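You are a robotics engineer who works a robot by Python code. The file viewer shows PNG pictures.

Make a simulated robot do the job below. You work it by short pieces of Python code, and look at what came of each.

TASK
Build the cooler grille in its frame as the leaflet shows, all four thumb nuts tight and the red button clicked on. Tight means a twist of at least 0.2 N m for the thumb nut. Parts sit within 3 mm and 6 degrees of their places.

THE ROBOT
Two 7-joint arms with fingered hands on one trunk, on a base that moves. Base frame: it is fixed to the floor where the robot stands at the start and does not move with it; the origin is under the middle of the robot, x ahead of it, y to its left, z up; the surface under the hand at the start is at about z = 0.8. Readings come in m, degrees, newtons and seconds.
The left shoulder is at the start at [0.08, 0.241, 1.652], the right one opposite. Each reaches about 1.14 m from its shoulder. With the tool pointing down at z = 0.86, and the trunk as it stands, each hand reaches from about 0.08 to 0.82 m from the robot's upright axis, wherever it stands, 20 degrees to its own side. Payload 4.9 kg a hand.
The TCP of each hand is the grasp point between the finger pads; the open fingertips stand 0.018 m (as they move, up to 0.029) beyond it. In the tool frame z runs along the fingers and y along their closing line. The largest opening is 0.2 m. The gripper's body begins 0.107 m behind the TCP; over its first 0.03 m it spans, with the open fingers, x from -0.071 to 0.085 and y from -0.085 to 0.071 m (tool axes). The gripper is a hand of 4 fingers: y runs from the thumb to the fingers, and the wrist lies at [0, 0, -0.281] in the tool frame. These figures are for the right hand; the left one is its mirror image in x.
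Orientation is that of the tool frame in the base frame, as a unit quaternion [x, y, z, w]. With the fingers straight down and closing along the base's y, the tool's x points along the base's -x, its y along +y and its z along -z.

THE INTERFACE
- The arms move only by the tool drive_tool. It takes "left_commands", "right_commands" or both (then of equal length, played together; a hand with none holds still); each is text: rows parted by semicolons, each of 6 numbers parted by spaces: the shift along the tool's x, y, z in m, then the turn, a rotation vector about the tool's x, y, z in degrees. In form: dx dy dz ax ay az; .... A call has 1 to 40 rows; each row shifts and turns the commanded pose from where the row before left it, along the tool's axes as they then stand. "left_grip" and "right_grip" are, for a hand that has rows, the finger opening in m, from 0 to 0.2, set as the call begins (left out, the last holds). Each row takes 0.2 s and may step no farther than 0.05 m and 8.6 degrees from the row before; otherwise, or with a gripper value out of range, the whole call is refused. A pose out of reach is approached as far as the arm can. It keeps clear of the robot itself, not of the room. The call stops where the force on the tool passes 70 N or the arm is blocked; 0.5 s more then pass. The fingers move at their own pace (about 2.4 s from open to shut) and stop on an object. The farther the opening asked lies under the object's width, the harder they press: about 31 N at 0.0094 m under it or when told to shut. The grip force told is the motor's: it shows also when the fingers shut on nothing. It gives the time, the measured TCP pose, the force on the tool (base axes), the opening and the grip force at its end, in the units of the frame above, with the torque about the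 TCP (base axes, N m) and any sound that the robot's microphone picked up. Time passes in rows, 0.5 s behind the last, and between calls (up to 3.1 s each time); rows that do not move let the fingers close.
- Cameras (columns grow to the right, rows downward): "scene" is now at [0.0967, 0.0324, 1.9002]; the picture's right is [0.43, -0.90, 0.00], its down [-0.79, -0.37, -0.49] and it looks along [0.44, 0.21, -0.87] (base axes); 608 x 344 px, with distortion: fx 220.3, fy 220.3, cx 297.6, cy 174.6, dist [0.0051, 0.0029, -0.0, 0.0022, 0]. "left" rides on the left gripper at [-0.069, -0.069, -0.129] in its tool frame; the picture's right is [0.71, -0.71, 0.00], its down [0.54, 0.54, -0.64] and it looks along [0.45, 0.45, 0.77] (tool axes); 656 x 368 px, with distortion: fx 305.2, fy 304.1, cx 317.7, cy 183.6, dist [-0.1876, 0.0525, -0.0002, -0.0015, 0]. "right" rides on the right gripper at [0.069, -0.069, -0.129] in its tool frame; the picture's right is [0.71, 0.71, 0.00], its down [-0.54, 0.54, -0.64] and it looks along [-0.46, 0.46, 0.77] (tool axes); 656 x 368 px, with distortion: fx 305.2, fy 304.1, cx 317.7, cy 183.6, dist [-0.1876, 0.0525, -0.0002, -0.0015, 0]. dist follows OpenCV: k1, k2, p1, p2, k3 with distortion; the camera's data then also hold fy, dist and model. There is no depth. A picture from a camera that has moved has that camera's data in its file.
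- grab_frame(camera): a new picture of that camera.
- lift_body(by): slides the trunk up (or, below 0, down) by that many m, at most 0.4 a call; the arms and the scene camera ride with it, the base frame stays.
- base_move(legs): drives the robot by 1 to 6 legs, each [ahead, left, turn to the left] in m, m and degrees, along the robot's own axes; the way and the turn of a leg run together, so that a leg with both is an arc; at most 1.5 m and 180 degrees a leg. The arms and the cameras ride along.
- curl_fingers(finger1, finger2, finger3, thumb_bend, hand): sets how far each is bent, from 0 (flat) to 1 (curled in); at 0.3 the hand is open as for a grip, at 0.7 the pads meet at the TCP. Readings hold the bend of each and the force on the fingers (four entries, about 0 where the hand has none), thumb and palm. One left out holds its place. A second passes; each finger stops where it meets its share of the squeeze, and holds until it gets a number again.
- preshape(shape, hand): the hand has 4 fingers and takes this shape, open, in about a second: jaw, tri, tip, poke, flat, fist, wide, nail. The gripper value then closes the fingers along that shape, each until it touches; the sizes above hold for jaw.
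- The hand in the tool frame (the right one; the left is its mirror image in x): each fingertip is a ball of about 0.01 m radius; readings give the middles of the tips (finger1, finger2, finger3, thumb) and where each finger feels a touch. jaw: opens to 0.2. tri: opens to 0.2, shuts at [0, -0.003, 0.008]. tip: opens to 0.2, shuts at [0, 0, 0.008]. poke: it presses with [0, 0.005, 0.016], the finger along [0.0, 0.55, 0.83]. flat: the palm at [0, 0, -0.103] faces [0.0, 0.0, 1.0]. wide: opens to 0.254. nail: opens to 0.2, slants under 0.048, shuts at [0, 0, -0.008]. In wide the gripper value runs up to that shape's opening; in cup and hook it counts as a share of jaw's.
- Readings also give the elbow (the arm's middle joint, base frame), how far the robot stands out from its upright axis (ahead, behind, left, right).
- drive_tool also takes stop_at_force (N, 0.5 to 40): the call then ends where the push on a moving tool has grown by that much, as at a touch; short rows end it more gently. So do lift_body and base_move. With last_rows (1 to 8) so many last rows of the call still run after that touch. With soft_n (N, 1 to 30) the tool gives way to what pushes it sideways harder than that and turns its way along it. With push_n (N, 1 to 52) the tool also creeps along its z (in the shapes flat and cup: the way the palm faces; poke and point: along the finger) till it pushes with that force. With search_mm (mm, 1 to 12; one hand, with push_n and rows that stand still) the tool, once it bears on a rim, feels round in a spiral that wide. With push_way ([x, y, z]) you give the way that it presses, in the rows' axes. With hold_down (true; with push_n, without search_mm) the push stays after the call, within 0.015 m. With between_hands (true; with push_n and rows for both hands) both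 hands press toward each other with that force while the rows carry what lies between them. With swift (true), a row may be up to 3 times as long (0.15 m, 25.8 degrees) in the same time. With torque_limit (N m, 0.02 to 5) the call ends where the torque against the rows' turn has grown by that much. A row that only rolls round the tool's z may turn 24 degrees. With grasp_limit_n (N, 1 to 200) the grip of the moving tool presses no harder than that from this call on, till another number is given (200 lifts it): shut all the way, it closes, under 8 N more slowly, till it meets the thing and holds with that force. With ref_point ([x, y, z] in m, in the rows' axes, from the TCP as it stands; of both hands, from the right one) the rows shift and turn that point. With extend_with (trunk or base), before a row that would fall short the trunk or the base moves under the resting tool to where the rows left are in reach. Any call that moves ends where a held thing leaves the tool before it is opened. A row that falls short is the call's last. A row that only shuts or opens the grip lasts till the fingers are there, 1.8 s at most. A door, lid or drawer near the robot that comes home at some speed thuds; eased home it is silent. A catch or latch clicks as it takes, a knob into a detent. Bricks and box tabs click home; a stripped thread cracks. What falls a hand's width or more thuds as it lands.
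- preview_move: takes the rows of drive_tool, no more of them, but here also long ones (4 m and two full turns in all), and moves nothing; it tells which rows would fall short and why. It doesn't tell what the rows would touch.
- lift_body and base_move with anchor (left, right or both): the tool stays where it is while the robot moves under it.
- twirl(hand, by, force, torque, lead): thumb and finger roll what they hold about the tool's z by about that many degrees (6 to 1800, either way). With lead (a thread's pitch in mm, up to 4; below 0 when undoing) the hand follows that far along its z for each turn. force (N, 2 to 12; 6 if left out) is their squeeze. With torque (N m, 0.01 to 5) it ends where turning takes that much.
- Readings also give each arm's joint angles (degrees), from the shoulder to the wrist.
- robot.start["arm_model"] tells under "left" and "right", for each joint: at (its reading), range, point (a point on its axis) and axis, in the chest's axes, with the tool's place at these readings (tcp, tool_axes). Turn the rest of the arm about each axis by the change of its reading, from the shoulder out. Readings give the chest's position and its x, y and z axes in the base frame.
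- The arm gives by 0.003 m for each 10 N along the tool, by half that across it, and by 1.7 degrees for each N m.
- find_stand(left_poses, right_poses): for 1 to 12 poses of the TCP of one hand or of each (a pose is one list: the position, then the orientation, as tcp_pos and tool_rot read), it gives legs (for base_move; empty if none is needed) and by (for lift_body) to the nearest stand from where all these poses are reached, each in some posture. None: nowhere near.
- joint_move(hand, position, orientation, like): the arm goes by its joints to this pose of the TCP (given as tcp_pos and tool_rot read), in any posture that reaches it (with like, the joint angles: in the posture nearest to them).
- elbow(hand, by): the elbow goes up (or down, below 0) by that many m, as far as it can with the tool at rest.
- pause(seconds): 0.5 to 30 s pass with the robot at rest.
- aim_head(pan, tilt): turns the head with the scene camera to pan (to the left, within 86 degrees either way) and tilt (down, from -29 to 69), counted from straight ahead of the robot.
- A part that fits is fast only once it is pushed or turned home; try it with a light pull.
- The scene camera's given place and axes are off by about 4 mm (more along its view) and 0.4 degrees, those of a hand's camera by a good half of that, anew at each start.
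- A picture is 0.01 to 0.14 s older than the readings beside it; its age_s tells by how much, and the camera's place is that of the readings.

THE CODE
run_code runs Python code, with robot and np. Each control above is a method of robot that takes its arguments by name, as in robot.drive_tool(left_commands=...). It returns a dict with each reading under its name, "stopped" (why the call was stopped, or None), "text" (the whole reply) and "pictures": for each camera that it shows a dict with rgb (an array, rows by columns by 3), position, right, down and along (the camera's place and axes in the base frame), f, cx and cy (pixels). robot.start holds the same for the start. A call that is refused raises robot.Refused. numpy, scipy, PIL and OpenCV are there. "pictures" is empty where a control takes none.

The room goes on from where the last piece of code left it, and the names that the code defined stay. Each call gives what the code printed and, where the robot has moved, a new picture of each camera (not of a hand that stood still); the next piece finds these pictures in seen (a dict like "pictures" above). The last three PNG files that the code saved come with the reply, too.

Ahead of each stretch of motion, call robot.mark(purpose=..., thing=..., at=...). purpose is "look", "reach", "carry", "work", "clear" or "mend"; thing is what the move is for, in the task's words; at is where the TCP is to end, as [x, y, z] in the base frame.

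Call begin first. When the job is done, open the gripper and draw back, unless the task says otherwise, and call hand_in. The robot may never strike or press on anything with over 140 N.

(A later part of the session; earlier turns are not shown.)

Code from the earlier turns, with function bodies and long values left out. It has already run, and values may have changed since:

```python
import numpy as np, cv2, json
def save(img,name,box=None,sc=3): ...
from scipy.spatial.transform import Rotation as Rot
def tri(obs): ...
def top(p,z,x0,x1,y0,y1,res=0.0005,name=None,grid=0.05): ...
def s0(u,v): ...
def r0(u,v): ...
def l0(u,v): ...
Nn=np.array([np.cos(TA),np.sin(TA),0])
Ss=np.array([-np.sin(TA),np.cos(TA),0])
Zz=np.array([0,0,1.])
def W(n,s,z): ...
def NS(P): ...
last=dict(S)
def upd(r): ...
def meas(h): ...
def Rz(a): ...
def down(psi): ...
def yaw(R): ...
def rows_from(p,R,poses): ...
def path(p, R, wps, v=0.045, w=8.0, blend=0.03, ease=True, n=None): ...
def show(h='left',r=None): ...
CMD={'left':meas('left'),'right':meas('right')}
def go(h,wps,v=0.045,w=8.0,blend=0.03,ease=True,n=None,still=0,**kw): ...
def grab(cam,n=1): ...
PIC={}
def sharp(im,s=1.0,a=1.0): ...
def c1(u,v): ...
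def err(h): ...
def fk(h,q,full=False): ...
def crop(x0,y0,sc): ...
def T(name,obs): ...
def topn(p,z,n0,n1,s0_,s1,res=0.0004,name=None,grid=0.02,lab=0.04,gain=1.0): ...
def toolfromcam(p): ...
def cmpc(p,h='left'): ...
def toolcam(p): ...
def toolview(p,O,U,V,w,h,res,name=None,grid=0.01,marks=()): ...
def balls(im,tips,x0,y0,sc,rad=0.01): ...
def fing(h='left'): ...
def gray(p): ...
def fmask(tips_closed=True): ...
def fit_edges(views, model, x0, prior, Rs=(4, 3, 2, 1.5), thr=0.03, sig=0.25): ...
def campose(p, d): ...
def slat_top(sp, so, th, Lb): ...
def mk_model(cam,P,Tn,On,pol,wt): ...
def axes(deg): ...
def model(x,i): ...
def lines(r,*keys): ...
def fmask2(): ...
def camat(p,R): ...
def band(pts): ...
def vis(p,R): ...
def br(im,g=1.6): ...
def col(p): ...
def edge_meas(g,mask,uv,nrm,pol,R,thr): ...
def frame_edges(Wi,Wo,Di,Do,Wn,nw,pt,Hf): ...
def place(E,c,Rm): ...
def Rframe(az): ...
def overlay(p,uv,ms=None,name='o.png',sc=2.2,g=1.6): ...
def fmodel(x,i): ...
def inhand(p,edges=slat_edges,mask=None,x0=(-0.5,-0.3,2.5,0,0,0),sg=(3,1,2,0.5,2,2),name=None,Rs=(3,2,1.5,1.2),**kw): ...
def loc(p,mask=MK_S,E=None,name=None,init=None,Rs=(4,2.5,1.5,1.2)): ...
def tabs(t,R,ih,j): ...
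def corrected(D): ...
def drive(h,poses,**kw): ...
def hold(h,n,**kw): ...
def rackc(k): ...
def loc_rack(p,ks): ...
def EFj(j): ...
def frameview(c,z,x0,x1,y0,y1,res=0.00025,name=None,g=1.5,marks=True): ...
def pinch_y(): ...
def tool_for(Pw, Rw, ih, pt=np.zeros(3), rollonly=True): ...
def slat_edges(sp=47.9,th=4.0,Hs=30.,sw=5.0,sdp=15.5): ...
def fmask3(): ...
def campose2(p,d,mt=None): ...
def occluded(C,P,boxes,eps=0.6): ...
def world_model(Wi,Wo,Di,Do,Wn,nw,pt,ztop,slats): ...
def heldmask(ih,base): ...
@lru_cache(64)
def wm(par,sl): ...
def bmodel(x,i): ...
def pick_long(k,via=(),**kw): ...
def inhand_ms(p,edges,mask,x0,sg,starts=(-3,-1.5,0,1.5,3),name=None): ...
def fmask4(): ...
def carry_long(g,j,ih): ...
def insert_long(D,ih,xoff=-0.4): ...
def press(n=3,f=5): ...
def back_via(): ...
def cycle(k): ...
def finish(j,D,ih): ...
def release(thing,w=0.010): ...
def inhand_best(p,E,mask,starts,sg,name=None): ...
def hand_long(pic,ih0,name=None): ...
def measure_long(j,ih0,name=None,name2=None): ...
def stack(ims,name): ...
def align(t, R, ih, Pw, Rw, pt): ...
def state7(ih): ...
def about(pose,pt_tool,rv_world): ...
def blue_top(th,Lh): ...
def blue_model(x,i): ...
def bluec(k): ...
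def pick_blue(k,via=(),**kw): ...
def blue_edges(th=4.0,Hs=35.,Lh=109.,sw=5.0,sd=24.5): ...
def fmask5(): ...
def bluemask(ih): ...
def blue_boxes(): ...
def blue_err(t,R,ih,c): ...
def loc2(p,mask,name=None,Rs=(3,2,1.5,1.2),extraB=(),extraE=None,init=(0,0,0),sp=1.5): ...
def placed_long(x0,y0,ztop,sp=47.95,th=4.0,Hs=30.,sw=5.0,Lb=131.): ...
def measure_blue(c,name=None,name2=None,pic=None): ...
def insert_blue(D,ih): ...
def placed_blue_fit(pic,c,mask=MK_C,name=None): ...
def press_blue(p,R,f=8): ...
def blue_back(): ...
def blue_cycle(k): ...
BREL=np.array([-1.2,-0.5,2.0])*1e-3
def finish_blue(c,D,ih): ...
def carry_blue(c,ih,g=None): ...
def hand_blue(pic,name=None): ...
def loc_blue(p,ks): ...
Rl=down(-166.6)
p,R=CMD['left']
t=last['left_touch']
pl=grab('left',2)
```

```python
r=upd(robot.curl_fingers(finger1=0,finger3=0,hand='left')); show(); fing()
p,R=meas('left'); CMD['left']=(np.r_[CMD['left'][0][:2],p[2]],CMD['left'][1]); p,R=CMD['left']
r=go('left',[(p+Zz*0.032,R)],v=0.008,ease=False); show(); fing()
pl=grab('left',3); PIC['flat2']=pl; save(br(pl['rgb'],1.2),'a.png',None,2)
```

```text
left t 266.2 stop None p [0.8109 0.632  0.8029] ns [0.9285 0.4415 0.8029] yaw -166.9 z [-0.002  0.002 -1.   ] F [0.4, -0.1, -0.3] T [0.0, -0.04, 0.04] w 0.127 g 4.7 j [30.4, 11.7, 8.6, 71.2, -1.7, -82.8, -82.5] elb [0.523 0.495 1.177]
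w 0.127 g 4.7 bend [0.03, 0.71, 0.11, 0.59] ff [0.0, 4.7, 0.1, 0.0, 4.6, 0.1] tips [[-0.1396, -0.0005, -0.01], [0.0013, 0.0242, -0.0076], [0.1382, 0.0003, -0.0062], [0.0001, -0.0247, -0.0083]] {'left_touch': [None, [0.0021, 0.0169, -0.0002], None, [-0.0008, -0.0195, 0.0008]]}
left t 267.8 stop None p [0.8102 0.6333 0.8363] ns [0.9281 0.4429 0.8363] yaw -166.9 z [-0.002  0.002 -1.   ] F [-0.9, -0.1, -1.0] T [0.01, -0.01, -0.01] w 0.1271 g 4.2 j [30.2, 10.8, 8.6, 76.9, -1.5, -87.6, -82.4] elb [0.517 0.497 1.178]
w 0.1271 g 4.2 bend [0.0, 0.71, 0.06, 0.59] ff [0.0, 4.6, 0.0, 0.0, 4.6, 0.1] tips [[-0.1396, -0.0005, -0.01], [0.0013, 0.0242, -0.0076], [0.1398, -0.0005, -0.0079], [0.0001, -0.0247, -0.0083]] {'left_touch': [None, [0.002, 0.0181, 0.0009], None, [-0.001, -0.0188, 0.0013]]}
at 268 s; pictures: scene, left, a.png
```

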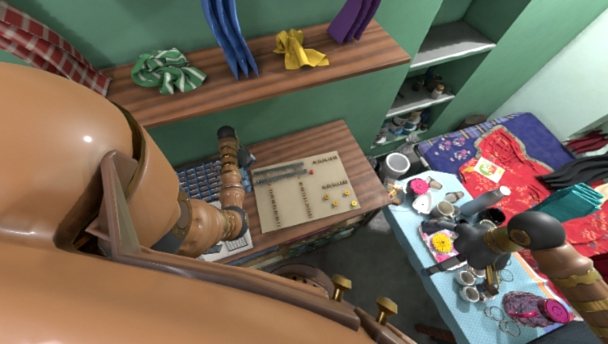

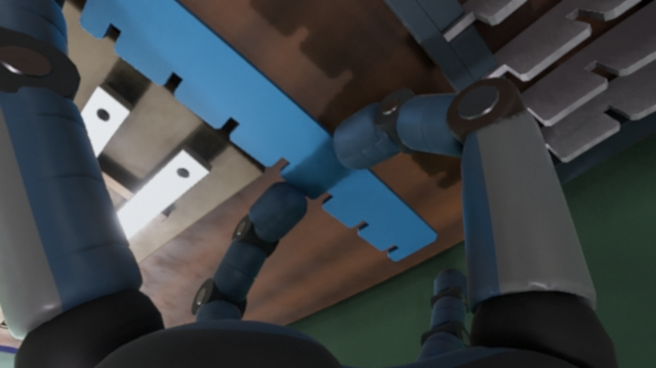

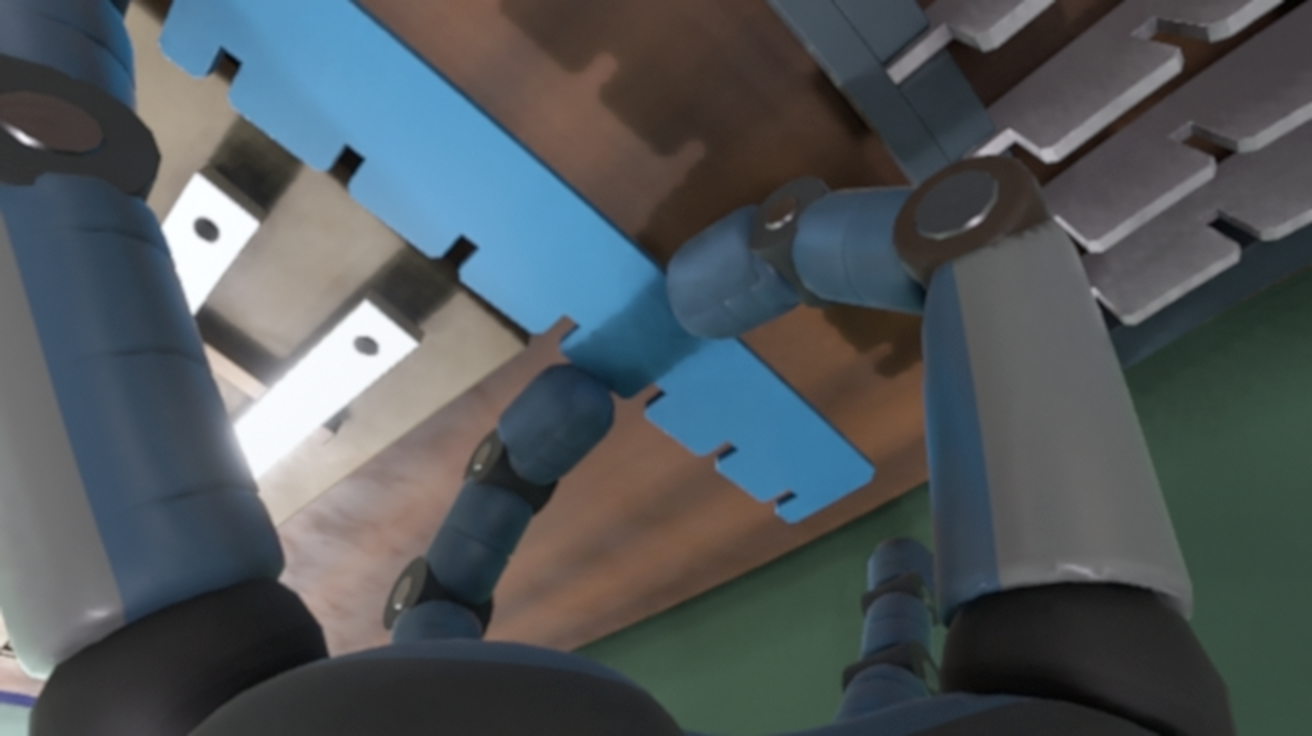

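```python
print(BREL, [j['range'] for j in robot.start['arm_model']['left']['joints']] if 'joints' in robot.start['arm_model']['left'] else robot.start['arm_model']['left'].keys())
am=robot.start['arm_model']
for h in am: print(h,{k:v for k,v in am[h].items() if k in('range','at')})
def dirns(a): return Nn*np.cos(np.radians(a))+Ss*np.sin(np.radians(a))
def Ryz(y,z): return np.c_[np.cross(y,z),y,z]
def prev(h,wps,start=None):
    p,R=CMD[h]; rows=rows_from(p,R,wps)
    r=robot.preview_move(**{h+'_commands':';'.join(rows)}); return r['text']
for Pz in (1.05,1.12):
    P=W(0.66,0.07,Pz); d=dirns(85); RL1=Ryz(-d,-Zz); RL2=Ryz(Zz,-d); RR=Ryz(Zz,dirns(70))
    pR=P+RL1@np.array([-0.064,0.012,0.001]); pL2=P+RL1@np.array([-0.016,-0.018,0.001])
    Rmid=Ryz((Zz-d)/2**.5,(-Zz-d)/2**.5)
    print(Pz,prev('left',[(W(0.92,0.42,0.92),Rl),(P,RL1),(pL2-Rmid[:,2]*0.1,Rmid),(pL2+d*0.05,RL2),(pL2,RL2)])[:700])
    print(prev('right',[(pR-RR[:,2]*0.08,RR),(pR,RR)])[:700])
print(NS(CMD['right'][0]),NS(meas('right')[0]))
```

```text
[-0.0012 -0.0005  0.002 ] dict_keys(['at', 'range', 'point', 'axis', 'slides', 'tcp', 'tool_axes'])
left {'at': [54.2, 18.43, -7.61, 97.27, 2.71, -115.42, 44.19], 'range': [[-107.0, 107.0], [-66.0, 124.0], [-147.0, 147.0], [2.0, 147.0], [-164.0, 164.0], [-115.0, 115.0], [-172.0, 172.0]]}
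right {'at': [-14.88, 16.67, -13.74, 97.38, 4.24, -113.4, -60.25], 'range': [[-107.0, 107.0], [-66.0, 124.0], [-147.0, 147.0], [2.0, 147.0], [-164.0, 164.0], [-115.0, 115.0], [-172.0, 172.0]]}
1.05 every row is in reach
left fingertips at the last pose, as now bent (base frame): [[0.469, 0.217, 1.05], [0.609, 0.234, 1.074], [0.746, 0.251, 1.05], [0.608, 0.234, 1.025]]
every row is in reach
right fingertips at the last pose, as now bent (base frame): [[0.461, 0.213, 1.048], [0.569, 0.199, 1.157], [0.677, 0.184, 1.049], [0.569, 0.199, 0.938]]
1.12 every row is in reach
left fingertips at the last pose, as now bent (base frame): [[0.469, 0.217, 1.12], [0.609, 0.234, 1.144], [0.746, 0.251, 1.12], [0.608, 0.234, 1.095]]
every row is in reach
right fingertips at the last pose, as now bent (base frame): [[0.461, 0.213, 1.118], [0.569, 0.199, 1.227], [0.677, 0.184, 1.119], [0.569, 0.199, 1.008]]
[ 0.20590575 -0.14172562  1.1057    ] [ 0.20744618 -0.14216956  1.1049    ]
at 268 s; pictures: scene
```

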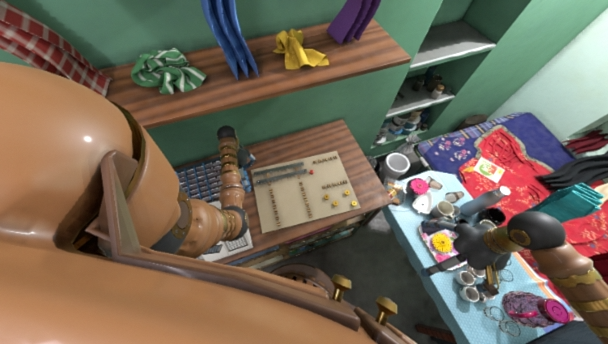

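```python
def go2(wl,wr,v=0.04,w=7.0,blend=0.04,n=None,still=0,**kw):
    a=path(*CMD['left'],wl,v,w,blend,True,n); b=path(*CMD['right'],wr,v,w,blend,True,n); N=max(len(a),len(b))
    a=path(*CMD['left'],wl,v,w,blend,True,N); b=path(*CMD['right'],wr,v,w,blend,True,N); assert len(a)==len(b)
    a+=[a[-1]]*still; b+=[b[-1]]*still
    r=upd(robot.drive_tool(left_commands=';'.join(rows_from(*CMD['left'],a)),right_commands=';'.join(rows_from(*CMD['right'],b)),**kw))
    if r['stopped']: CMD['left']=meas('left'); CMD['right']=meas('right')
    else: CMD['left']=a[-1]; CMD['right']=b[-1]
    return r
P=W(0.66,0.06,1.11); d=dirns(85); RL1=Ryz(-d,-Zz); RL2=Ryz(Zz,-d); RR=Ryz(Zz,dirns(70))
pR=P+RL1@np.array([-0.064,0.012,0.001])
robot.mark(purpose='mend',thing='blue cross slat 5 (pass it to the right hand to turn it edge-up)',at=list(P))
r=upd(robot.preshape(shape='tip',hand='right')); fing('right'); fing()
r=go2([(W(0.915,0.42,0.92),Rl),(W(0.74,0.20,1.0),Rz(-5)@Rl),(P,RL1)],[(pR-RR[:,2]*0.05,RR)],v=0.035,right_grip=0.02)
show(); fing(); show('right'); fing('right')
pl=grab('left',2); pr=grab('right',2); save(br(pl['rgb'],1.1),'a.png',None,2); save(br(pr['rgb'],1.1),'b.png',None,2)
```

```text
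w 0.1999 g 0.1 bend [0.0, 0.3, 0.0, 0.3] ff [0.1, 0.1, 0.0, 0.0, 0.0, 0.0] tips [[0.1425, 0.0003, -0.0103], [-0.0001, 0.109, 0.0081], [-0.1423, -0.0002, -0.0105], [-0.0001, -0.1097, 0.0087]] {'left_touch': [None, [0.0017, 0.0169, 0.0002], None, [-0.0011, -0.0194, 0.0006]]}
w 0.1271 g 5.0 bend [0.0, 0.71, 0.06, 0.59] ff [0.0, 4.6, 0.0, 0.1, 4.6, 0.1] tips [[-0.1396, -0.0005, -0.01], [0.0013, 0.0242, -0.0076], [0.1398, -0.0005, -0.0079], [0.0001, -0.0247, -0.0083]] {'left_touch': [None, [0.0017, 0.0169, 0.0002], None, [-0.0011, -0.0194, 0.0006]]}
left t 277.0 stop None p [0.6288 0.201  1.1116] ns [0.6574 0.0601 1.1116] yaw -172.7 z [-0.004  0.002 -1.   ] F [0.0, 0.0, -1.0] T [0.0, -0.02, 0.02] w 0.1271 g 4.3 j [-71.9, 65.2, 99.6, 109.1, -63.4, -89.6, -89.3] elb [0.249 0.142 1.413]
w 0.1271 g 4.3 bend [0.0, 0.71, 0.06, 0.59] ff [0.0, 4.4, 0.0, 0.1, 4.3, 0.0] tips [[-0.1396, -0.0005, -0.01], [0.0013, 0.0242, -0.0076], [0.1398, -0.0005, -0.0079], [0.0001, -0.0247, -0.0083]] {'left_touch': [None, [0.0021, 0.0167, -0.0004], None, [0.0001, -0.019, 0.0008]]}
right t 277.0 stop None p [0.5632 0.1322 1.1087] ns [0.5785 0.0072 1.1087] yaw -93.7 z [ 0.13   0.992 -0.   ] F [-0.1, 0.0, -0.5] T [0.03, 0.0, 0.0] w 0.0203 g 0.1 j [37.1, 36.7, -75.6, 59.9, 126.4, -91.9, -105.9] elb [ 0.128 -0.085  1.257]
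w 0.0203 g 0.1 bend [0.0, 0.66, 0.0, 0.66] ff [0.0, 0.0, 0.1, 0.0, 0.0, 0.0] tips [[0.145, -0.0001, -0.013], [-0.0002, 0.0195, 0.0079], [-0.1464, -0.0001, -0.013], [0.0, -0.0195, 0.008]] {'left_touch': [None, [0.0021, 0.0167, -0.0004], None, [0.0001, -0.019, 0.0008]]}
at 277 s; pictures: scene, right, left, a.png, b.png
```

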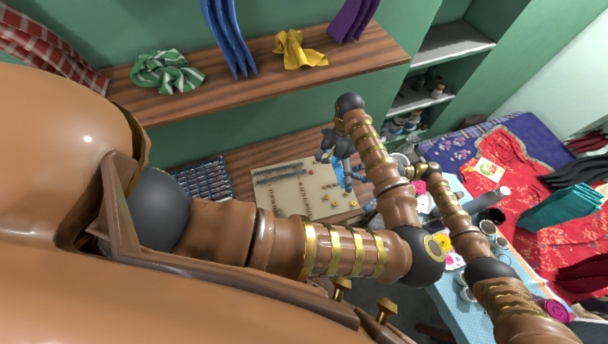

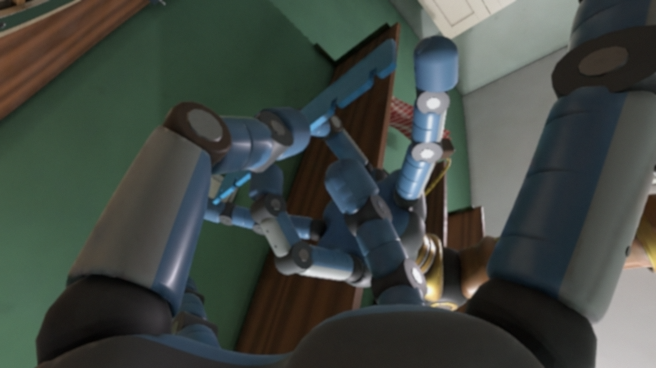

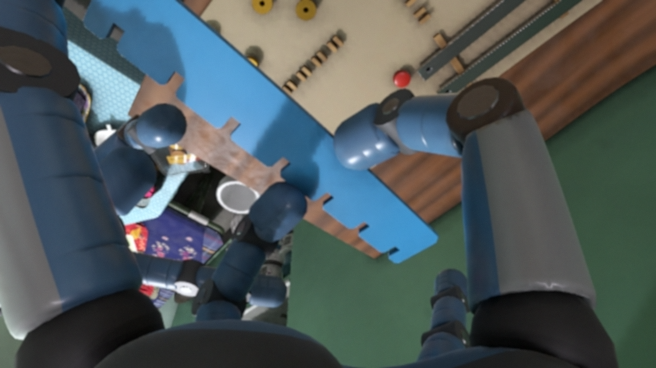

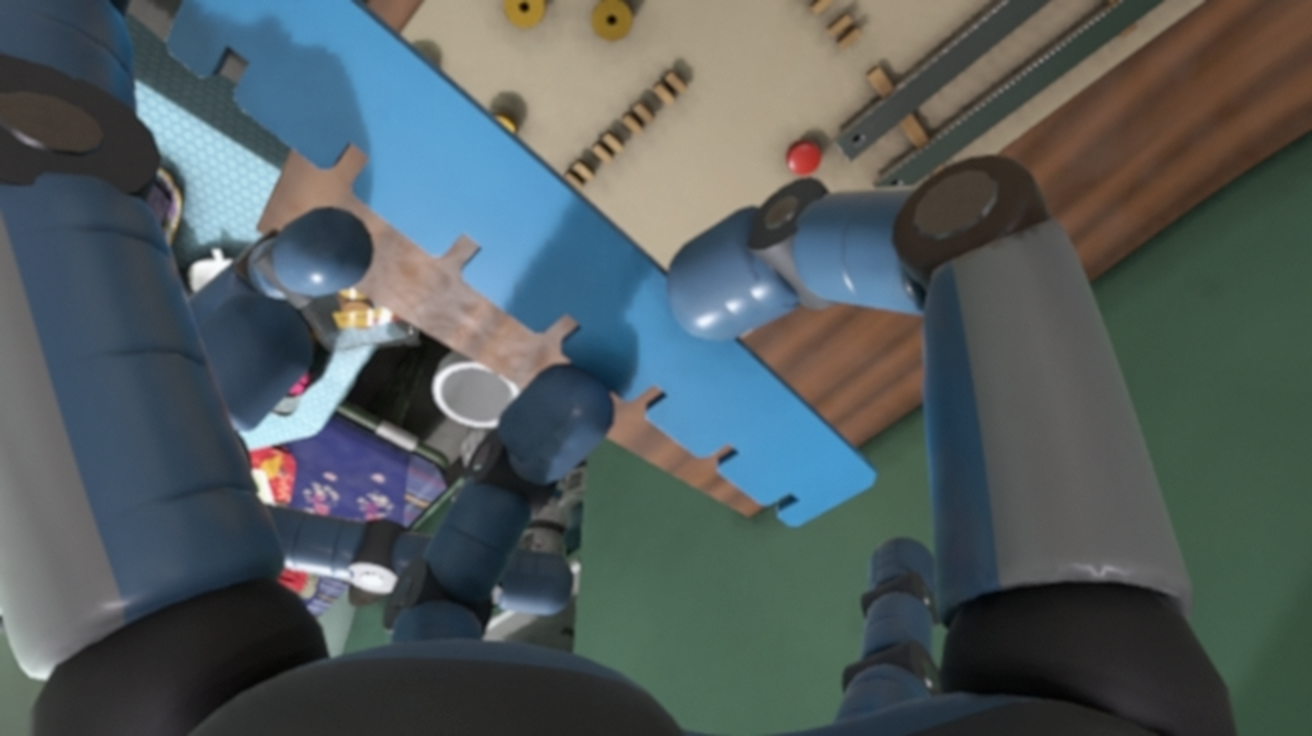

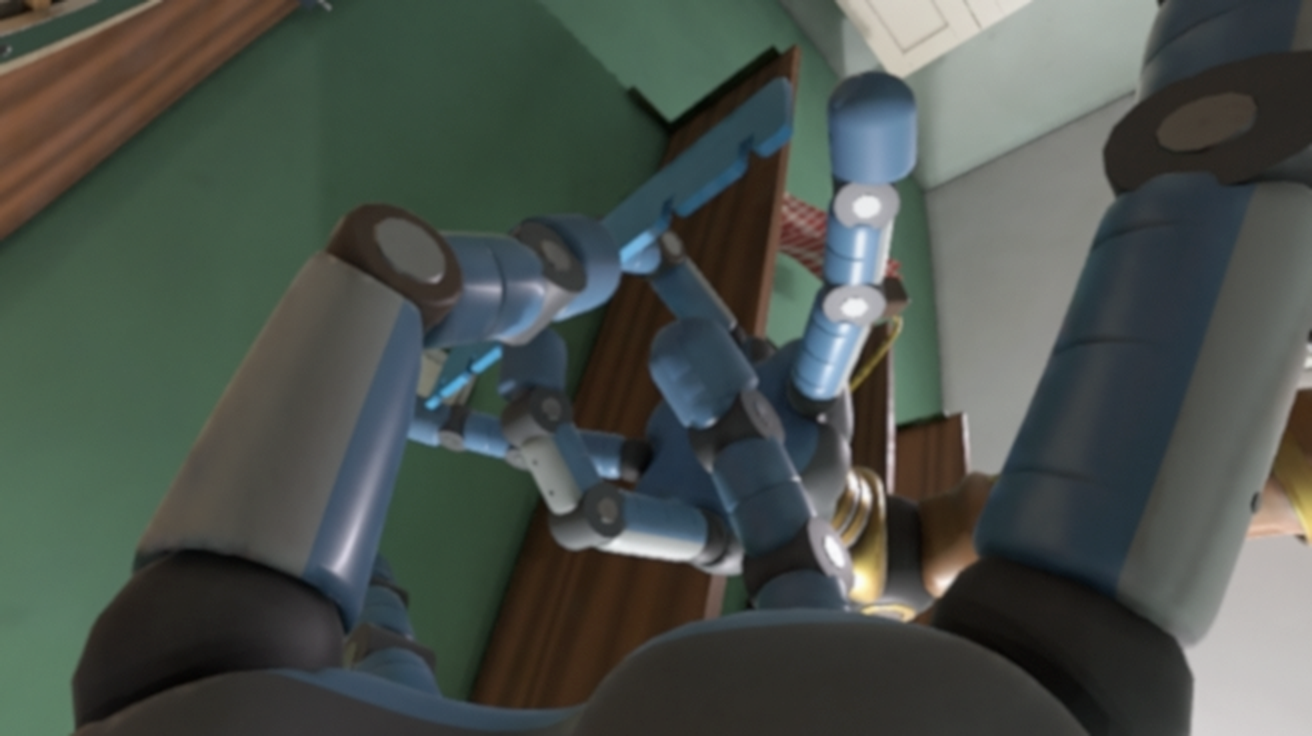

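```python
pL,QL=meas('left'); pr_,QR=meas('right')
tgt=pL+QL@np.array([-0.064,0.0115,0.001])
print('right needs (own axes)',(QR.T@(tgt-pr_)*1e3).round(1),'rel',np.degrees(Rot.from_matrix(QL.T@QR).as_euler('xyz')).round(1))
pL2=P+RL1@np.array([-0.016,-0.018,0.001]); Rmid=Ryz((Zz-d)/2**.5,(-Zz-d)/2**.5)
print(prev('left',[(P+Zz*0.04,RL1),(pL2-Rmid[:,2]*0.1,Rmid),(pL2+d*0.05,RL2),(pL2,RL2)])[:700])
robot.mark(purpose='mend',thing='blue cross slat 5 (take it with the right hand)',at=list(tgt))
r=go('right',[(CMD['right'][0]+tgt-pr_,RR)],v=0.012,stop_at_force=3); show('right'); fing('right'); fing()
pL,QL=meas('left'); pr_,QR=meas('right'); print('right in left axes',(QL.T@(pr_-pL)*1e3).round(1))
pl=grab('left',2); pr=grab('right',2); save(br(pl['rgb'],1.1),'a.png',None,2); save(br(pr['rgb'],1.1),'b.png',None,2)
```

```text
right needs (own axes) [ 2.8  2.1 49.3] rel [ -89.9   -0.1 -165.2]
left hand would fall short: row 3, 4 (row 3: joint 3, 6, 7 at its end (1 is at the shoulder); short by 0.04 m and 24.0 degrees; another posture of the arm reaches the last pose; with extend_with the robot looks for a place from which the rows are in reach)
left fingertips at the last pose, as now bent (base frame): [[0.472, 0.207, 1.11], [0.612, 0.224, 1.134], [0.748, 0.241, 1.11], [0.611, 0.224, 1.085]]
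right t 279.4 stop None p [0.5664 0.1807 1.1105] ns [0.5921 0.0538 1.1105] yaw -93.7 z [ 0.13   0.992 -0.   ] F [0.0, 0.3, -0.5] T [-0.02, 0.01, -0.03] w 0.0203 g 0.0 j [37.9, 34.1, -77.6, 65.7, 124.8, -87.1, -103.4] elb [ 0.125 -0.07   1.241]
w 0.0203 g 0.0 bend [0.0, 0.66, 0.0, 0.66] ff [0.1, 0.1, 0.0, 0.1, 0.0, 0.0] tips [[0.145, -0.0001, -0.013], [-0.0002, 0.0195, 0.0079], [-0.1464, -0.0001, -0.013], [0.0, -0.0195, 0.008]] {'left_touch': [None, [0.0026, 0.0169, 0.0006], None, [-0.0007, -0.0188, 0.0004]]}
w 0.1271 g 4.5 bend [0.0, 0.71, 0.06, 0.59] ff [0.0, 4.5, 0.1, 0.1, 4.3, 0.1] tips [[-0.1396, -0.0005, -0.01], [0.0013, 0.0242, -0.0076], [0.1398, -0.0005, -0.0079], [0.0001, -0.0247, -0.0083]] {'left_touch': [None, [0.0026, 0.0169, 0.0006], None, [-0.0007, -0.0188, 0.0004]]}
right in left axes [-64.4  12.2   1.3]
at 279 s; pictures: scene, right, a.png, b.png
```

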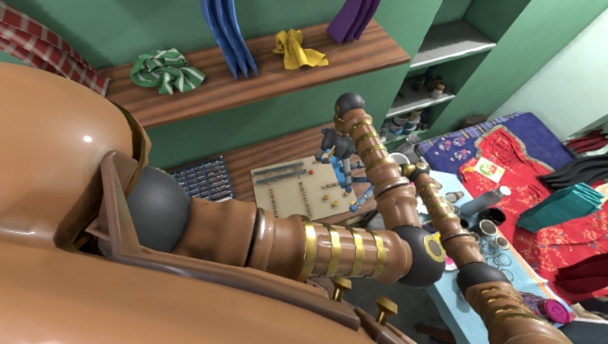

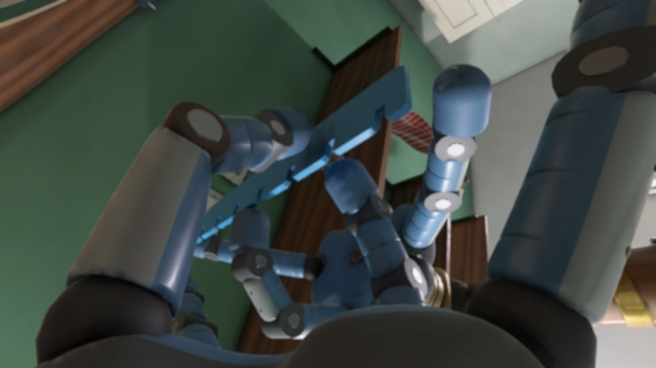

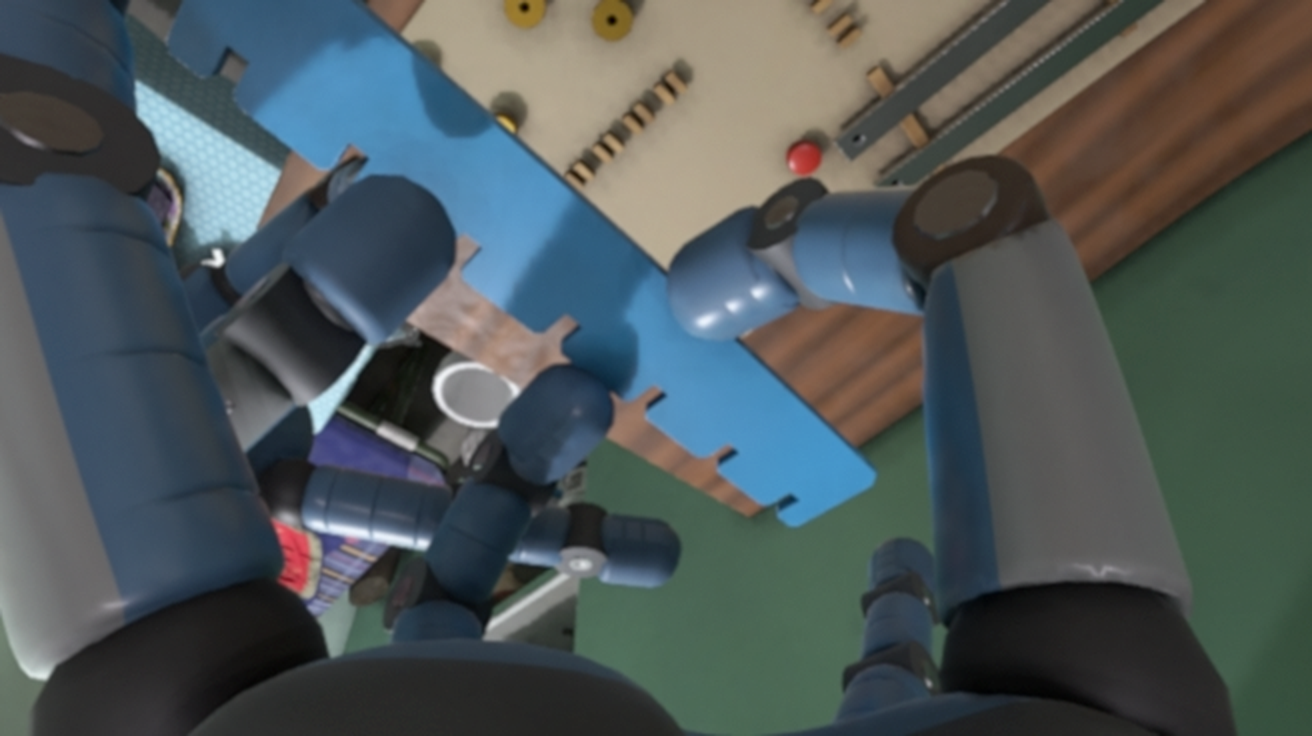

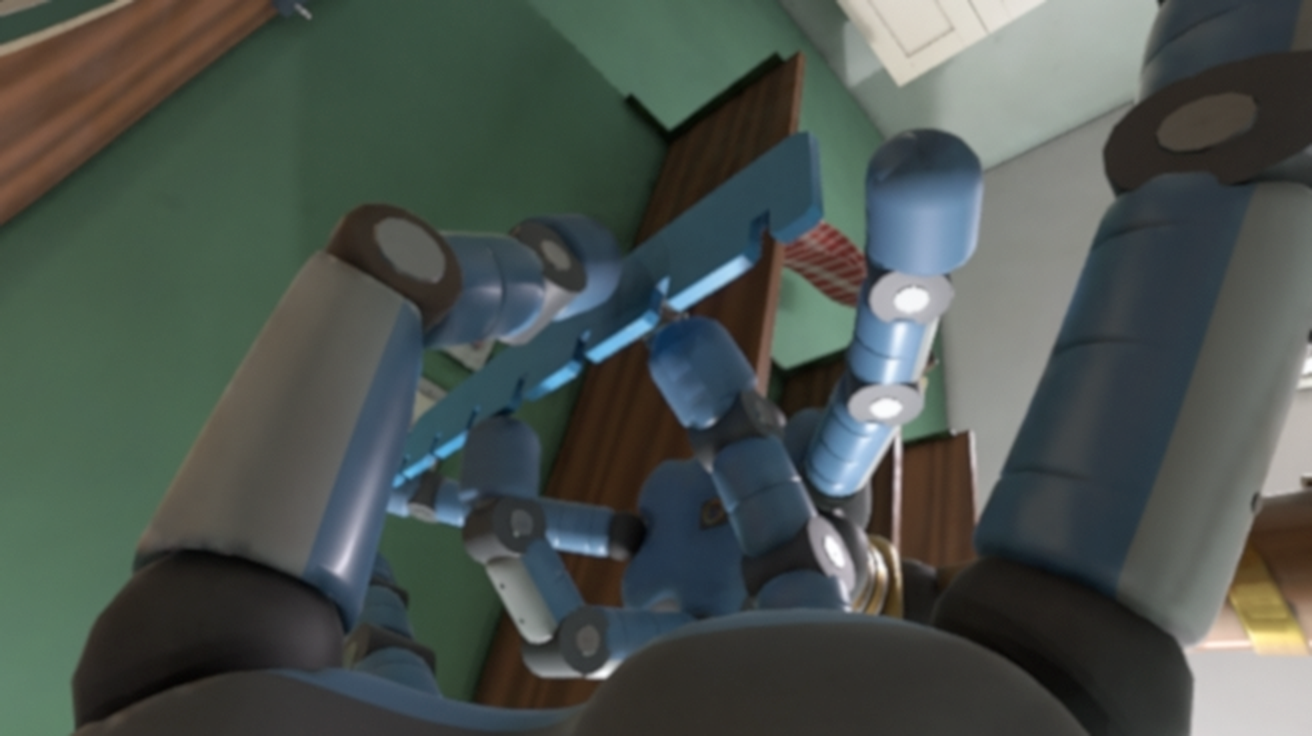

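```python
r=hold('right',4,right_grip=0.0,grasp_limit_n=25); show('right'); fing('right'); print(last['right_touch']); fing()
r=upd(robot.curl_fingers(finger1=0,finger3=0,hand='right')); fing('right'); print(last['right_touch']); show(); show('right')
pl=grab('left',2); pr=grab('right',2); save(br(pl['rgb'],1.1),'a.png',None,2); save(br(pr['rgb'],1.1),'b.png',None,2)
```

```text
right t 281.5 stop None p [0.5666 0.1807 1.1104] ns [0.5923 0.0538 1.1104] yaw -93.7 z [ 0.13   0.992 -0.   ] F [0.9, 0.2, 0.2] T [0.0, 0.01, -0.02] w 0.0021 g 25.0 j [37.8, 34.0, -77.6, 65.7, 124.8, -87.1, -103.4] elb [ 0.125 -0.07   1.241]
w 0.0021 g 25.0 bend [0.24, 0.71, 0.21, 0.69] ff [0.1, 21.5, 0.0, 0.1, 21.6, 0.0] tips [[0.1194, 0.0, 0.0052], [0.0002, 0.0085, 0.0066], [-0.1222, -0.0001, 0.0043], [0.0, -0.0085, 0.0068]] {'left_touch': [None, [-0.0027, 0.0165, 0.0004], None, [0.0012, -0.0191, 0.0003]], 'right_touch': [None, [-0.0003, 0.0006, 0.0068], None, [0.0001, -0.0025, 0.0073]]}
[None, [-0.0003, 0.0006, 0.0068], None, [0.0001, -0.0025, 0.0073]]
w 0.1273 g 4.4 bend [0.0, 0.71, 0.06, 0.59] ff [0.0, 4.5, 0.1, 0.1, 3.8, 0.0] tips [[-0.1396, -0.0005, -0.01], [0.0013, 0.0242, -0.0076], [0.1398, -0.0005, -0.0079], [0.0001, -0.0247, -0.0083]] {'left_touch': [None, [-0.0027, 0.0165, 0.0004], None, [0.0012, -0.0191, 0.0003]], 'right_touch': [None, [-0.0003, 0.0006, 0.0068], None, [0.0001, -0.0025, 0.0073]]}
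w 0.1257 g 21.6 bend [0.05, 0.71, 0.11, 0.69] ff [0.0, 21.6, 0.0, 0.1, 21.6, 0.0] tips [[0.1399, 0.0001, -0.0085], [0.0002, 0.0085, 0.0066], [-0.1379, -0.0005, -0.0089], [0.0, -0.0085, 0.0068]] {'left_touch': [None, [-0.0032, 0.0166, 0.001], None, [0.0008, -0.0192, 0.0008]], 'right_touch': [None, [0.0004, 0.001, 0.0063], None, [-0.0003, -0.0028, 0.0074]]}
[None, [0.0004, 0.001, 0.0063], None, [-0.0003, -0.0028, 0.0074]]
left t 282.5 stop None p [0.6286 0.2007 1.1116] ns [0.6571 0.0599 1.1116] yaw -172.7 z [-0.004  0.002 -1.   ] F [-0.2, -0.5, 0.5] T [0.01, -0.02, 0.03] w 0.1273 g 4.0 j [-71.8, 65.3, 99.6, 109.1, -63.5, -89.6, -89.2] elb [0.249 0.142 1.413]
right t 282.5 stop None p [0.5666 0.1807 1.1104] ns [0.5923 0.0538 1.1104] yaw -93.7 z [ 0.13   0.992 -0.   ] F [0.5, 0.3, -0.4] T [0.01, 0.01, 0.0] w 0.1257 g 21.6 j [37.8, 34.1, -77.6, 65.7, 124.8, -87.1, -103.4] elb [ 0.125 -0.07   1.241]
at 283 s; pictures: scene, right, a.png, b.png
```

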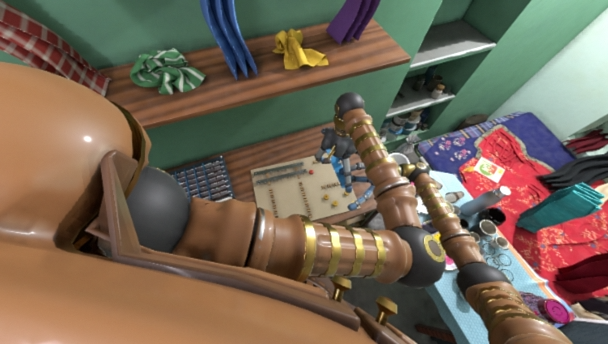

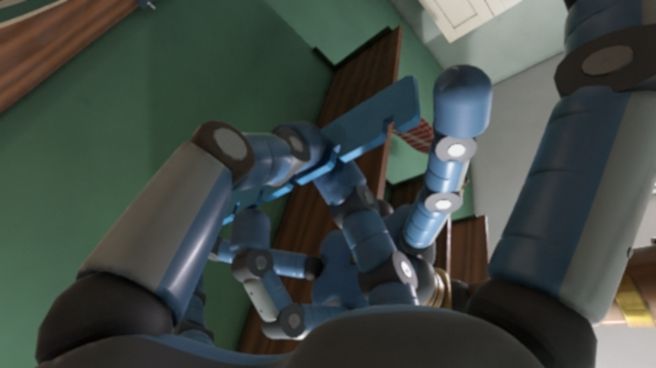

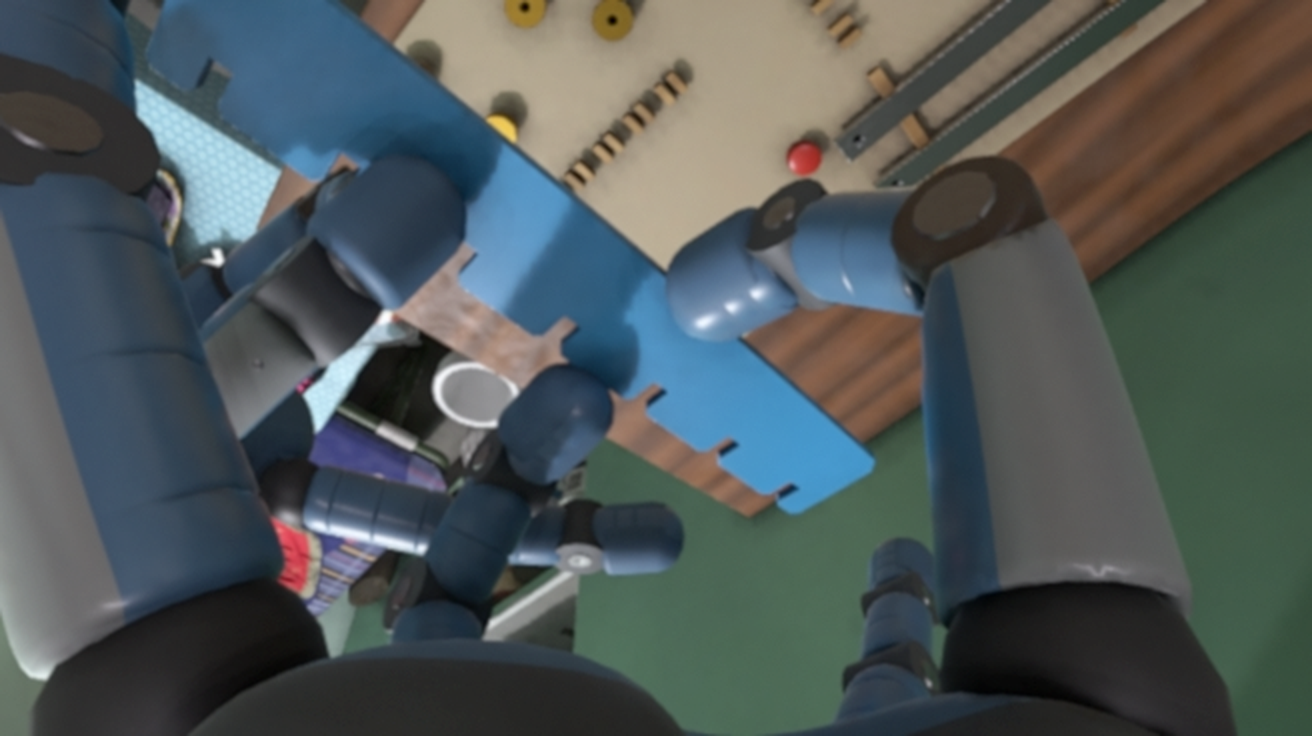

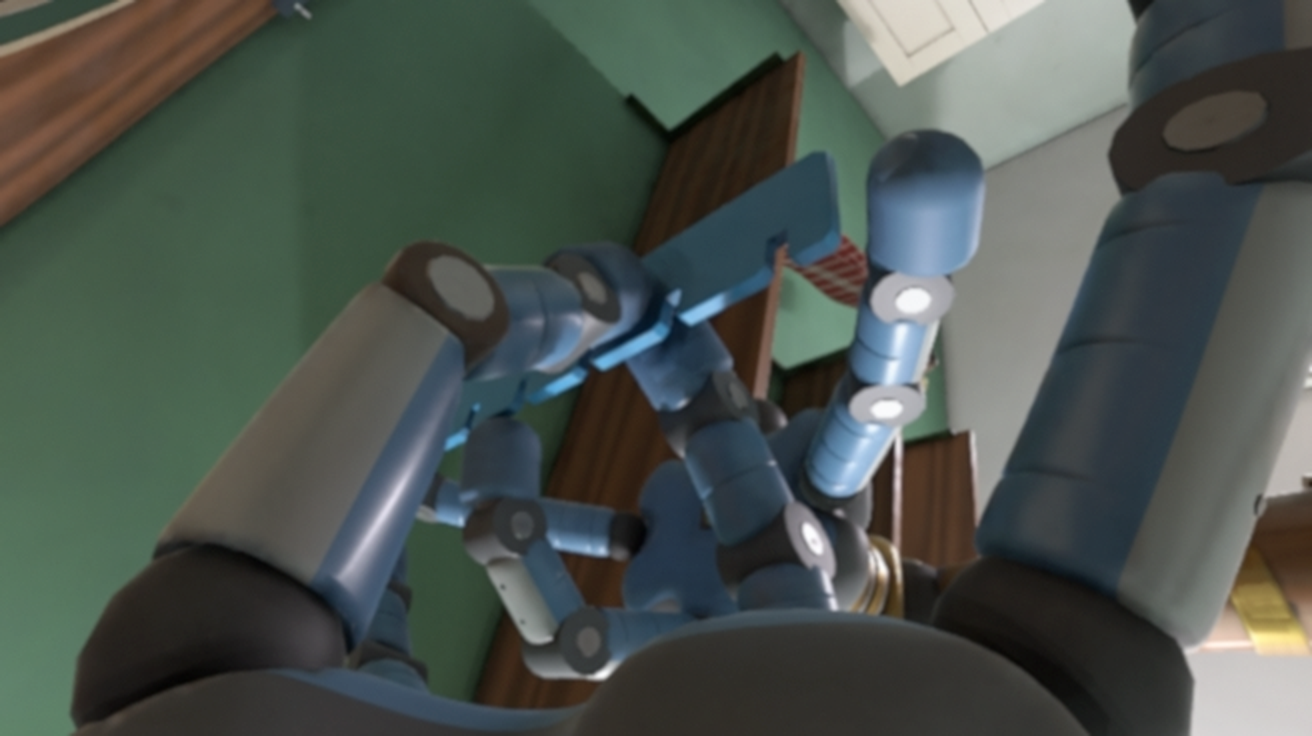

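```python
def armFK(h,q):
    A=robot.start['arm_model'][h]; pts=np.array(A['point'],float); ax=np.array(A['axis'],float)
    T=np.eye(4); J=[]
    for i in range(7):
        Q=Rot.from_rotvec(ax[i]/np.linalg.norm(ax[i])*np.radians(q[i]-A['at'][i])).as_matrix(); M=np.eye(4); M[:3,:3]=Q; M[:3,3]=pts[i]-Q@pts[i]
        J.append((T@np.r_[pts[i],1])[:3]); T=T@M
    C=np.array(last['chest axes']).T; c=np.array(last['chest position'])
    p=c+C@(T@np.r_[A['tcp'],1])[:3]; R=C@T[:3,:3]@np.array(A['tool_axes']).T
    return p,R,np.array(J)@C.T+c
p_,R_,J_=armFK('left',last['left_joint angles']); print(NS(p_),NS(meas('left')[0]),np.degrees(Rot.from_matrix(R_.T@meas('left')[1]).magnitude())); print(np.array([NS(j) for j in J_]).round(3))
from scipy.optimize import least_squares
RNG=np.array(robot.start['arm_model']['left']['range'],float)
def armIK(h,p,R,q0,wt=0.002):
    q0=np.clip(np.array(q0,float),RNG[:,0]+1,RNG[:,1]-1)
    def f(q):
        a,B,_=armFK(h,q); return np.r_[(a-p)*1e3,Rot.from_matrix(B@R.T).as_rotvec(degrees=True)*3,(q-q0)*wt]
    s=least_squares(f,q0,bounds=(RNG[:,0],RNG[:,1])); return s.x,np.linalg.norm(s.fun[:6]),armFK(h,s.x)[2]
def pitchL(a): return Ryz(-d*np.cos(np.radians(a))+Zz*np.sin(np.radians(a)),-Zz*np.cos(np.radians(a))-d*np.sin(np.radians(a)))
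for a in (45,60,90):
    for q0 in ([10,20,0,90,0,-90,-60],last['left_joint angles']):
        q,e,J=armIK('left',pL2,pitchL(a),q0); print(a,q.round(0),round(e,1),NS(J[3]).round(2))
def prevd(h,wps):
    p,R=CMD[h]; poses=path(p,R,wps); rows=rows_from(p,R,poses[:40])
    return len(poses),robot.preview_move(**{h+'_commands':';'.join(rows)})['text'].split('\n')[0][:300]
for a in (45,60,90):
  for back in (0.1,0.2,0.3):
    Q=pitchL(a)
    print(a,back,prevd('left',[(P+Zz*0.035,RL1),(P+d*back+Zz*0.03,pitchL(10)),(pL2-Q[:,2]*0.08,Q),(pL2,Q)]))
```

```text
[0.65395503 0.0614883  1.11332858] [0.6571391  0.05988867 1.1116    ] 0.3553384372004826
[[0.394 0.517 1.719]
 [0.394 0.518 1.609]
 [0.339 0.409 1.553]
 [0.247 0.141 1.415]
 [0.374 0.09  1.395]
 [0.653 0.061 1.394]
 [0.653 0.061 1.324]]
45 [  9.  -9.  -5. 125.  34. -87. -47.] 0.0 [0.37 0.53 1.16]
45 [ -66.   64.  123.  125.  -11. -104. -117.] 0.0 [0.28 0.14 1.39]
60 [ 14. -14.  -4. 122.  50. -75. -59.] 0.0 [0.33 0.55 1.17]
60 [ -59.   65.  131.  122.    2. -112. -126.] 0.0 [0.33 0.13 1.39]
90 [ 28. -17.  -9. 104.  88. -69. -93.] 0.0 [0.3  0.54 1.17]
90 [ -68.   44.  136.  104.   51. -115. -110.] 0.0 [0.31 0.24 1.27]
45 0.1 (11, 'every row is in reach')
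45 0.2 (13, 'every row is in reach')
45 0.3 (16, 'every row is in reach')
60 0.1 (13, 'every row is in reach')
60 0.2 (15, 'every row is in reach')
60 0.3 (18, 'every row is in reach')
90 0.1 (17, 'every row is in reach')
90 0.2 (19, 'left hand would fall short: row 13, 14, 15, 16 (row 13: joint 6, 7 at its end (1 is at the shoulder); short by 0.009 m and 7.0 degrees; another posture of the arm reaches the last pose; with extend_with the robot looks for a place from which the rows are in reach)')
90 0.3 (21, 'left hand would fall short: row 14, 15, 16, 17, 18 (row 14: joint 6, 7 at its end (1 is at the shoulder); short by 0.015 m and 7.0 degrees; another posture of the arm reaches the last pose; with extend_with the robot looks for a place from which the rows are in reach)')
at 283 s; pictures: scene
```

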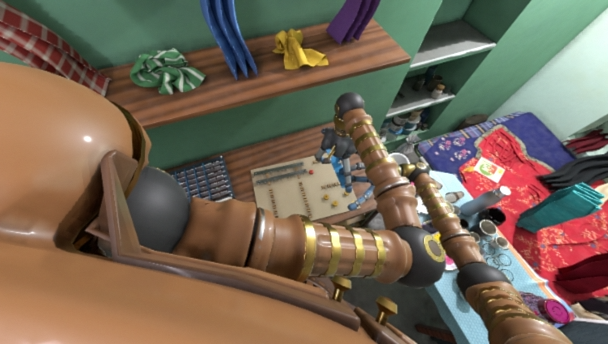

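```python
pL,QL=meas('left'); SOLID=pL+QL@np.array([-0.016,-0.018,0.0]); EL=pL-CMD['left'][0]
robot.mark(purpose='mend',thing='blue cross slat 5 (grip it anew by its plain edge)',at=list(SOLID))
r=hold('left',3,left_grip=0.062,grasp_limit_n=200); fing(); fing('right')
Q=pitchL(50); p,R=CMD['left']
r=go('left',[(p+Zz*0.035,R),(SOLID-Q[:,2]*0.12,Q)],blend=0.02); show(); fing('right')
r=upd(robot.preshape(shape='tip',hand='left'))
if NS(np.array(last['left_elbow']))[2]>1.25:
    r=upd(robot.elbow(hand='left',by=-0.24)); print(r['text'].split('\n')[-1])
show(); fing(); fing('right')
pl=grab('left',2); pr=grab('right',2); save(br(pl['rgb'],1.1),'a.png',None,2); save(br(pr['rgb'],1.1),'b.png',None,2)
```

```text
w 0.0615 g 0.1 bend [0.0, 0.59, 0.0, 0.53] ff [0.0, 0.1, 0.2, 0.0, 0.1, 0.0] tips [[-0.1419, 0.0001, -0.0098], [-0.0004, 0.0414, 0.0021], [0.1453, -0.0006, -0.0127], [-0.0002, -0.0412, 0.0006]] {'right_touch': [None, [0.0007, 0.0016, 0.0072], None, [-0.0007, -0.0031, 0.0071]]}
w 0.1264 g 21.6 bend [0.0, 0.71, 0.02, 0.69] ff [0.0, 21.6, 0.1, 0.1, 21.9, 0.0] tips [[0.1404, 0.0, -0.01], [0.0002, 0.0085, 0.0066], [-0.1402, -0.0001, -0.01], [0.0, -0.0085, 0.0068]] {'right_touch': [None, [0.0007, 0.0016, 0.0072], None, [-0.0007, -0.0031, 0.0071]]}
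left t 286.9 stop None p [0.5984 0.307  1.1882] ns [0.6507 0.1702 1.1882] yaw -173.5 z [ 0.098 -0.758 -0.645] F [1.4, 0.8, 0.5] T [0.02, 0.01, 0.0] w 0.0615 g 0.0 j [-43.3, 84.0, 129.4, 139.1, -32.5, -115.7, -153.1] elb [0.44  0.079 1.532]
w 0.1265 g 21.8 bend [0.0, 0.71, 0.02, 0.69] ff [0.0, 21.5, 0.0, 0.0, 22.0, 0.0] tips [[0.1404, 0.0, -0.01], [0.0002, 0.0085, 0.0066], [-0.1402, -0.0001, -0.01], [0.0, -0.0085, 0.0068]] {'right_touch': [None, [-0.0003, 0.001, 0.0073], None, [0.0001, -0.0028, 0.0072]]}
head pan, tilt: [25.3, 60.4]
left t 288.4 stop None p [0.5981 0.3075 1.1899] ns [0.6505 0.1708 1.1899] yaw -172.8 z [ 0.097 -0.758 -0.646] F [0.7, -0.6, -0.6] T [-0.01, 0.02, -0.01] w 0.1979 g 0.1 j [-43.3, 84.0, 129.3, 139.0, -32.7, -115.7, -152.8] elb [0.44  0.079 1.532]
w 0.1979 g 0.1 bend [0.0, 0.3, 0.0, 0.3] ff [0.0, 0.0, 0.0, 0.0, 0.1, 0.0] tips [[-0.145, 0.0001, -0.0114], [-0.0002, 0.1091, 0.0074], [0.1453, -0.0006, -0.0127], [-0.0003, -0.1099, 0.0082]] {'right_touch': [None, [-0.0007, 0.0012, 0.007], None, [-0.0001, -0.0034, 0.0069]]}
w 0.1265 g 21.4 bend [0.0, 0.71, 0.02, 0.69] ff [0.0, 21.6, 0.0, 0.1, 21.9, 0.0] tips [[0.1404, 0.0, -0.01], [0.0002, 0.0085, 0.0066], [-0.1402, -0.0001, -0.01], [0.0, -0.0085, 0.0068]] {'right_touch': [None, [-0.0007, 0.0012, 0.007], None, [-0.0001, -0.0034, 0.0069]]}
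at 288 s; pictures: scene, left, a.png, b.png
```

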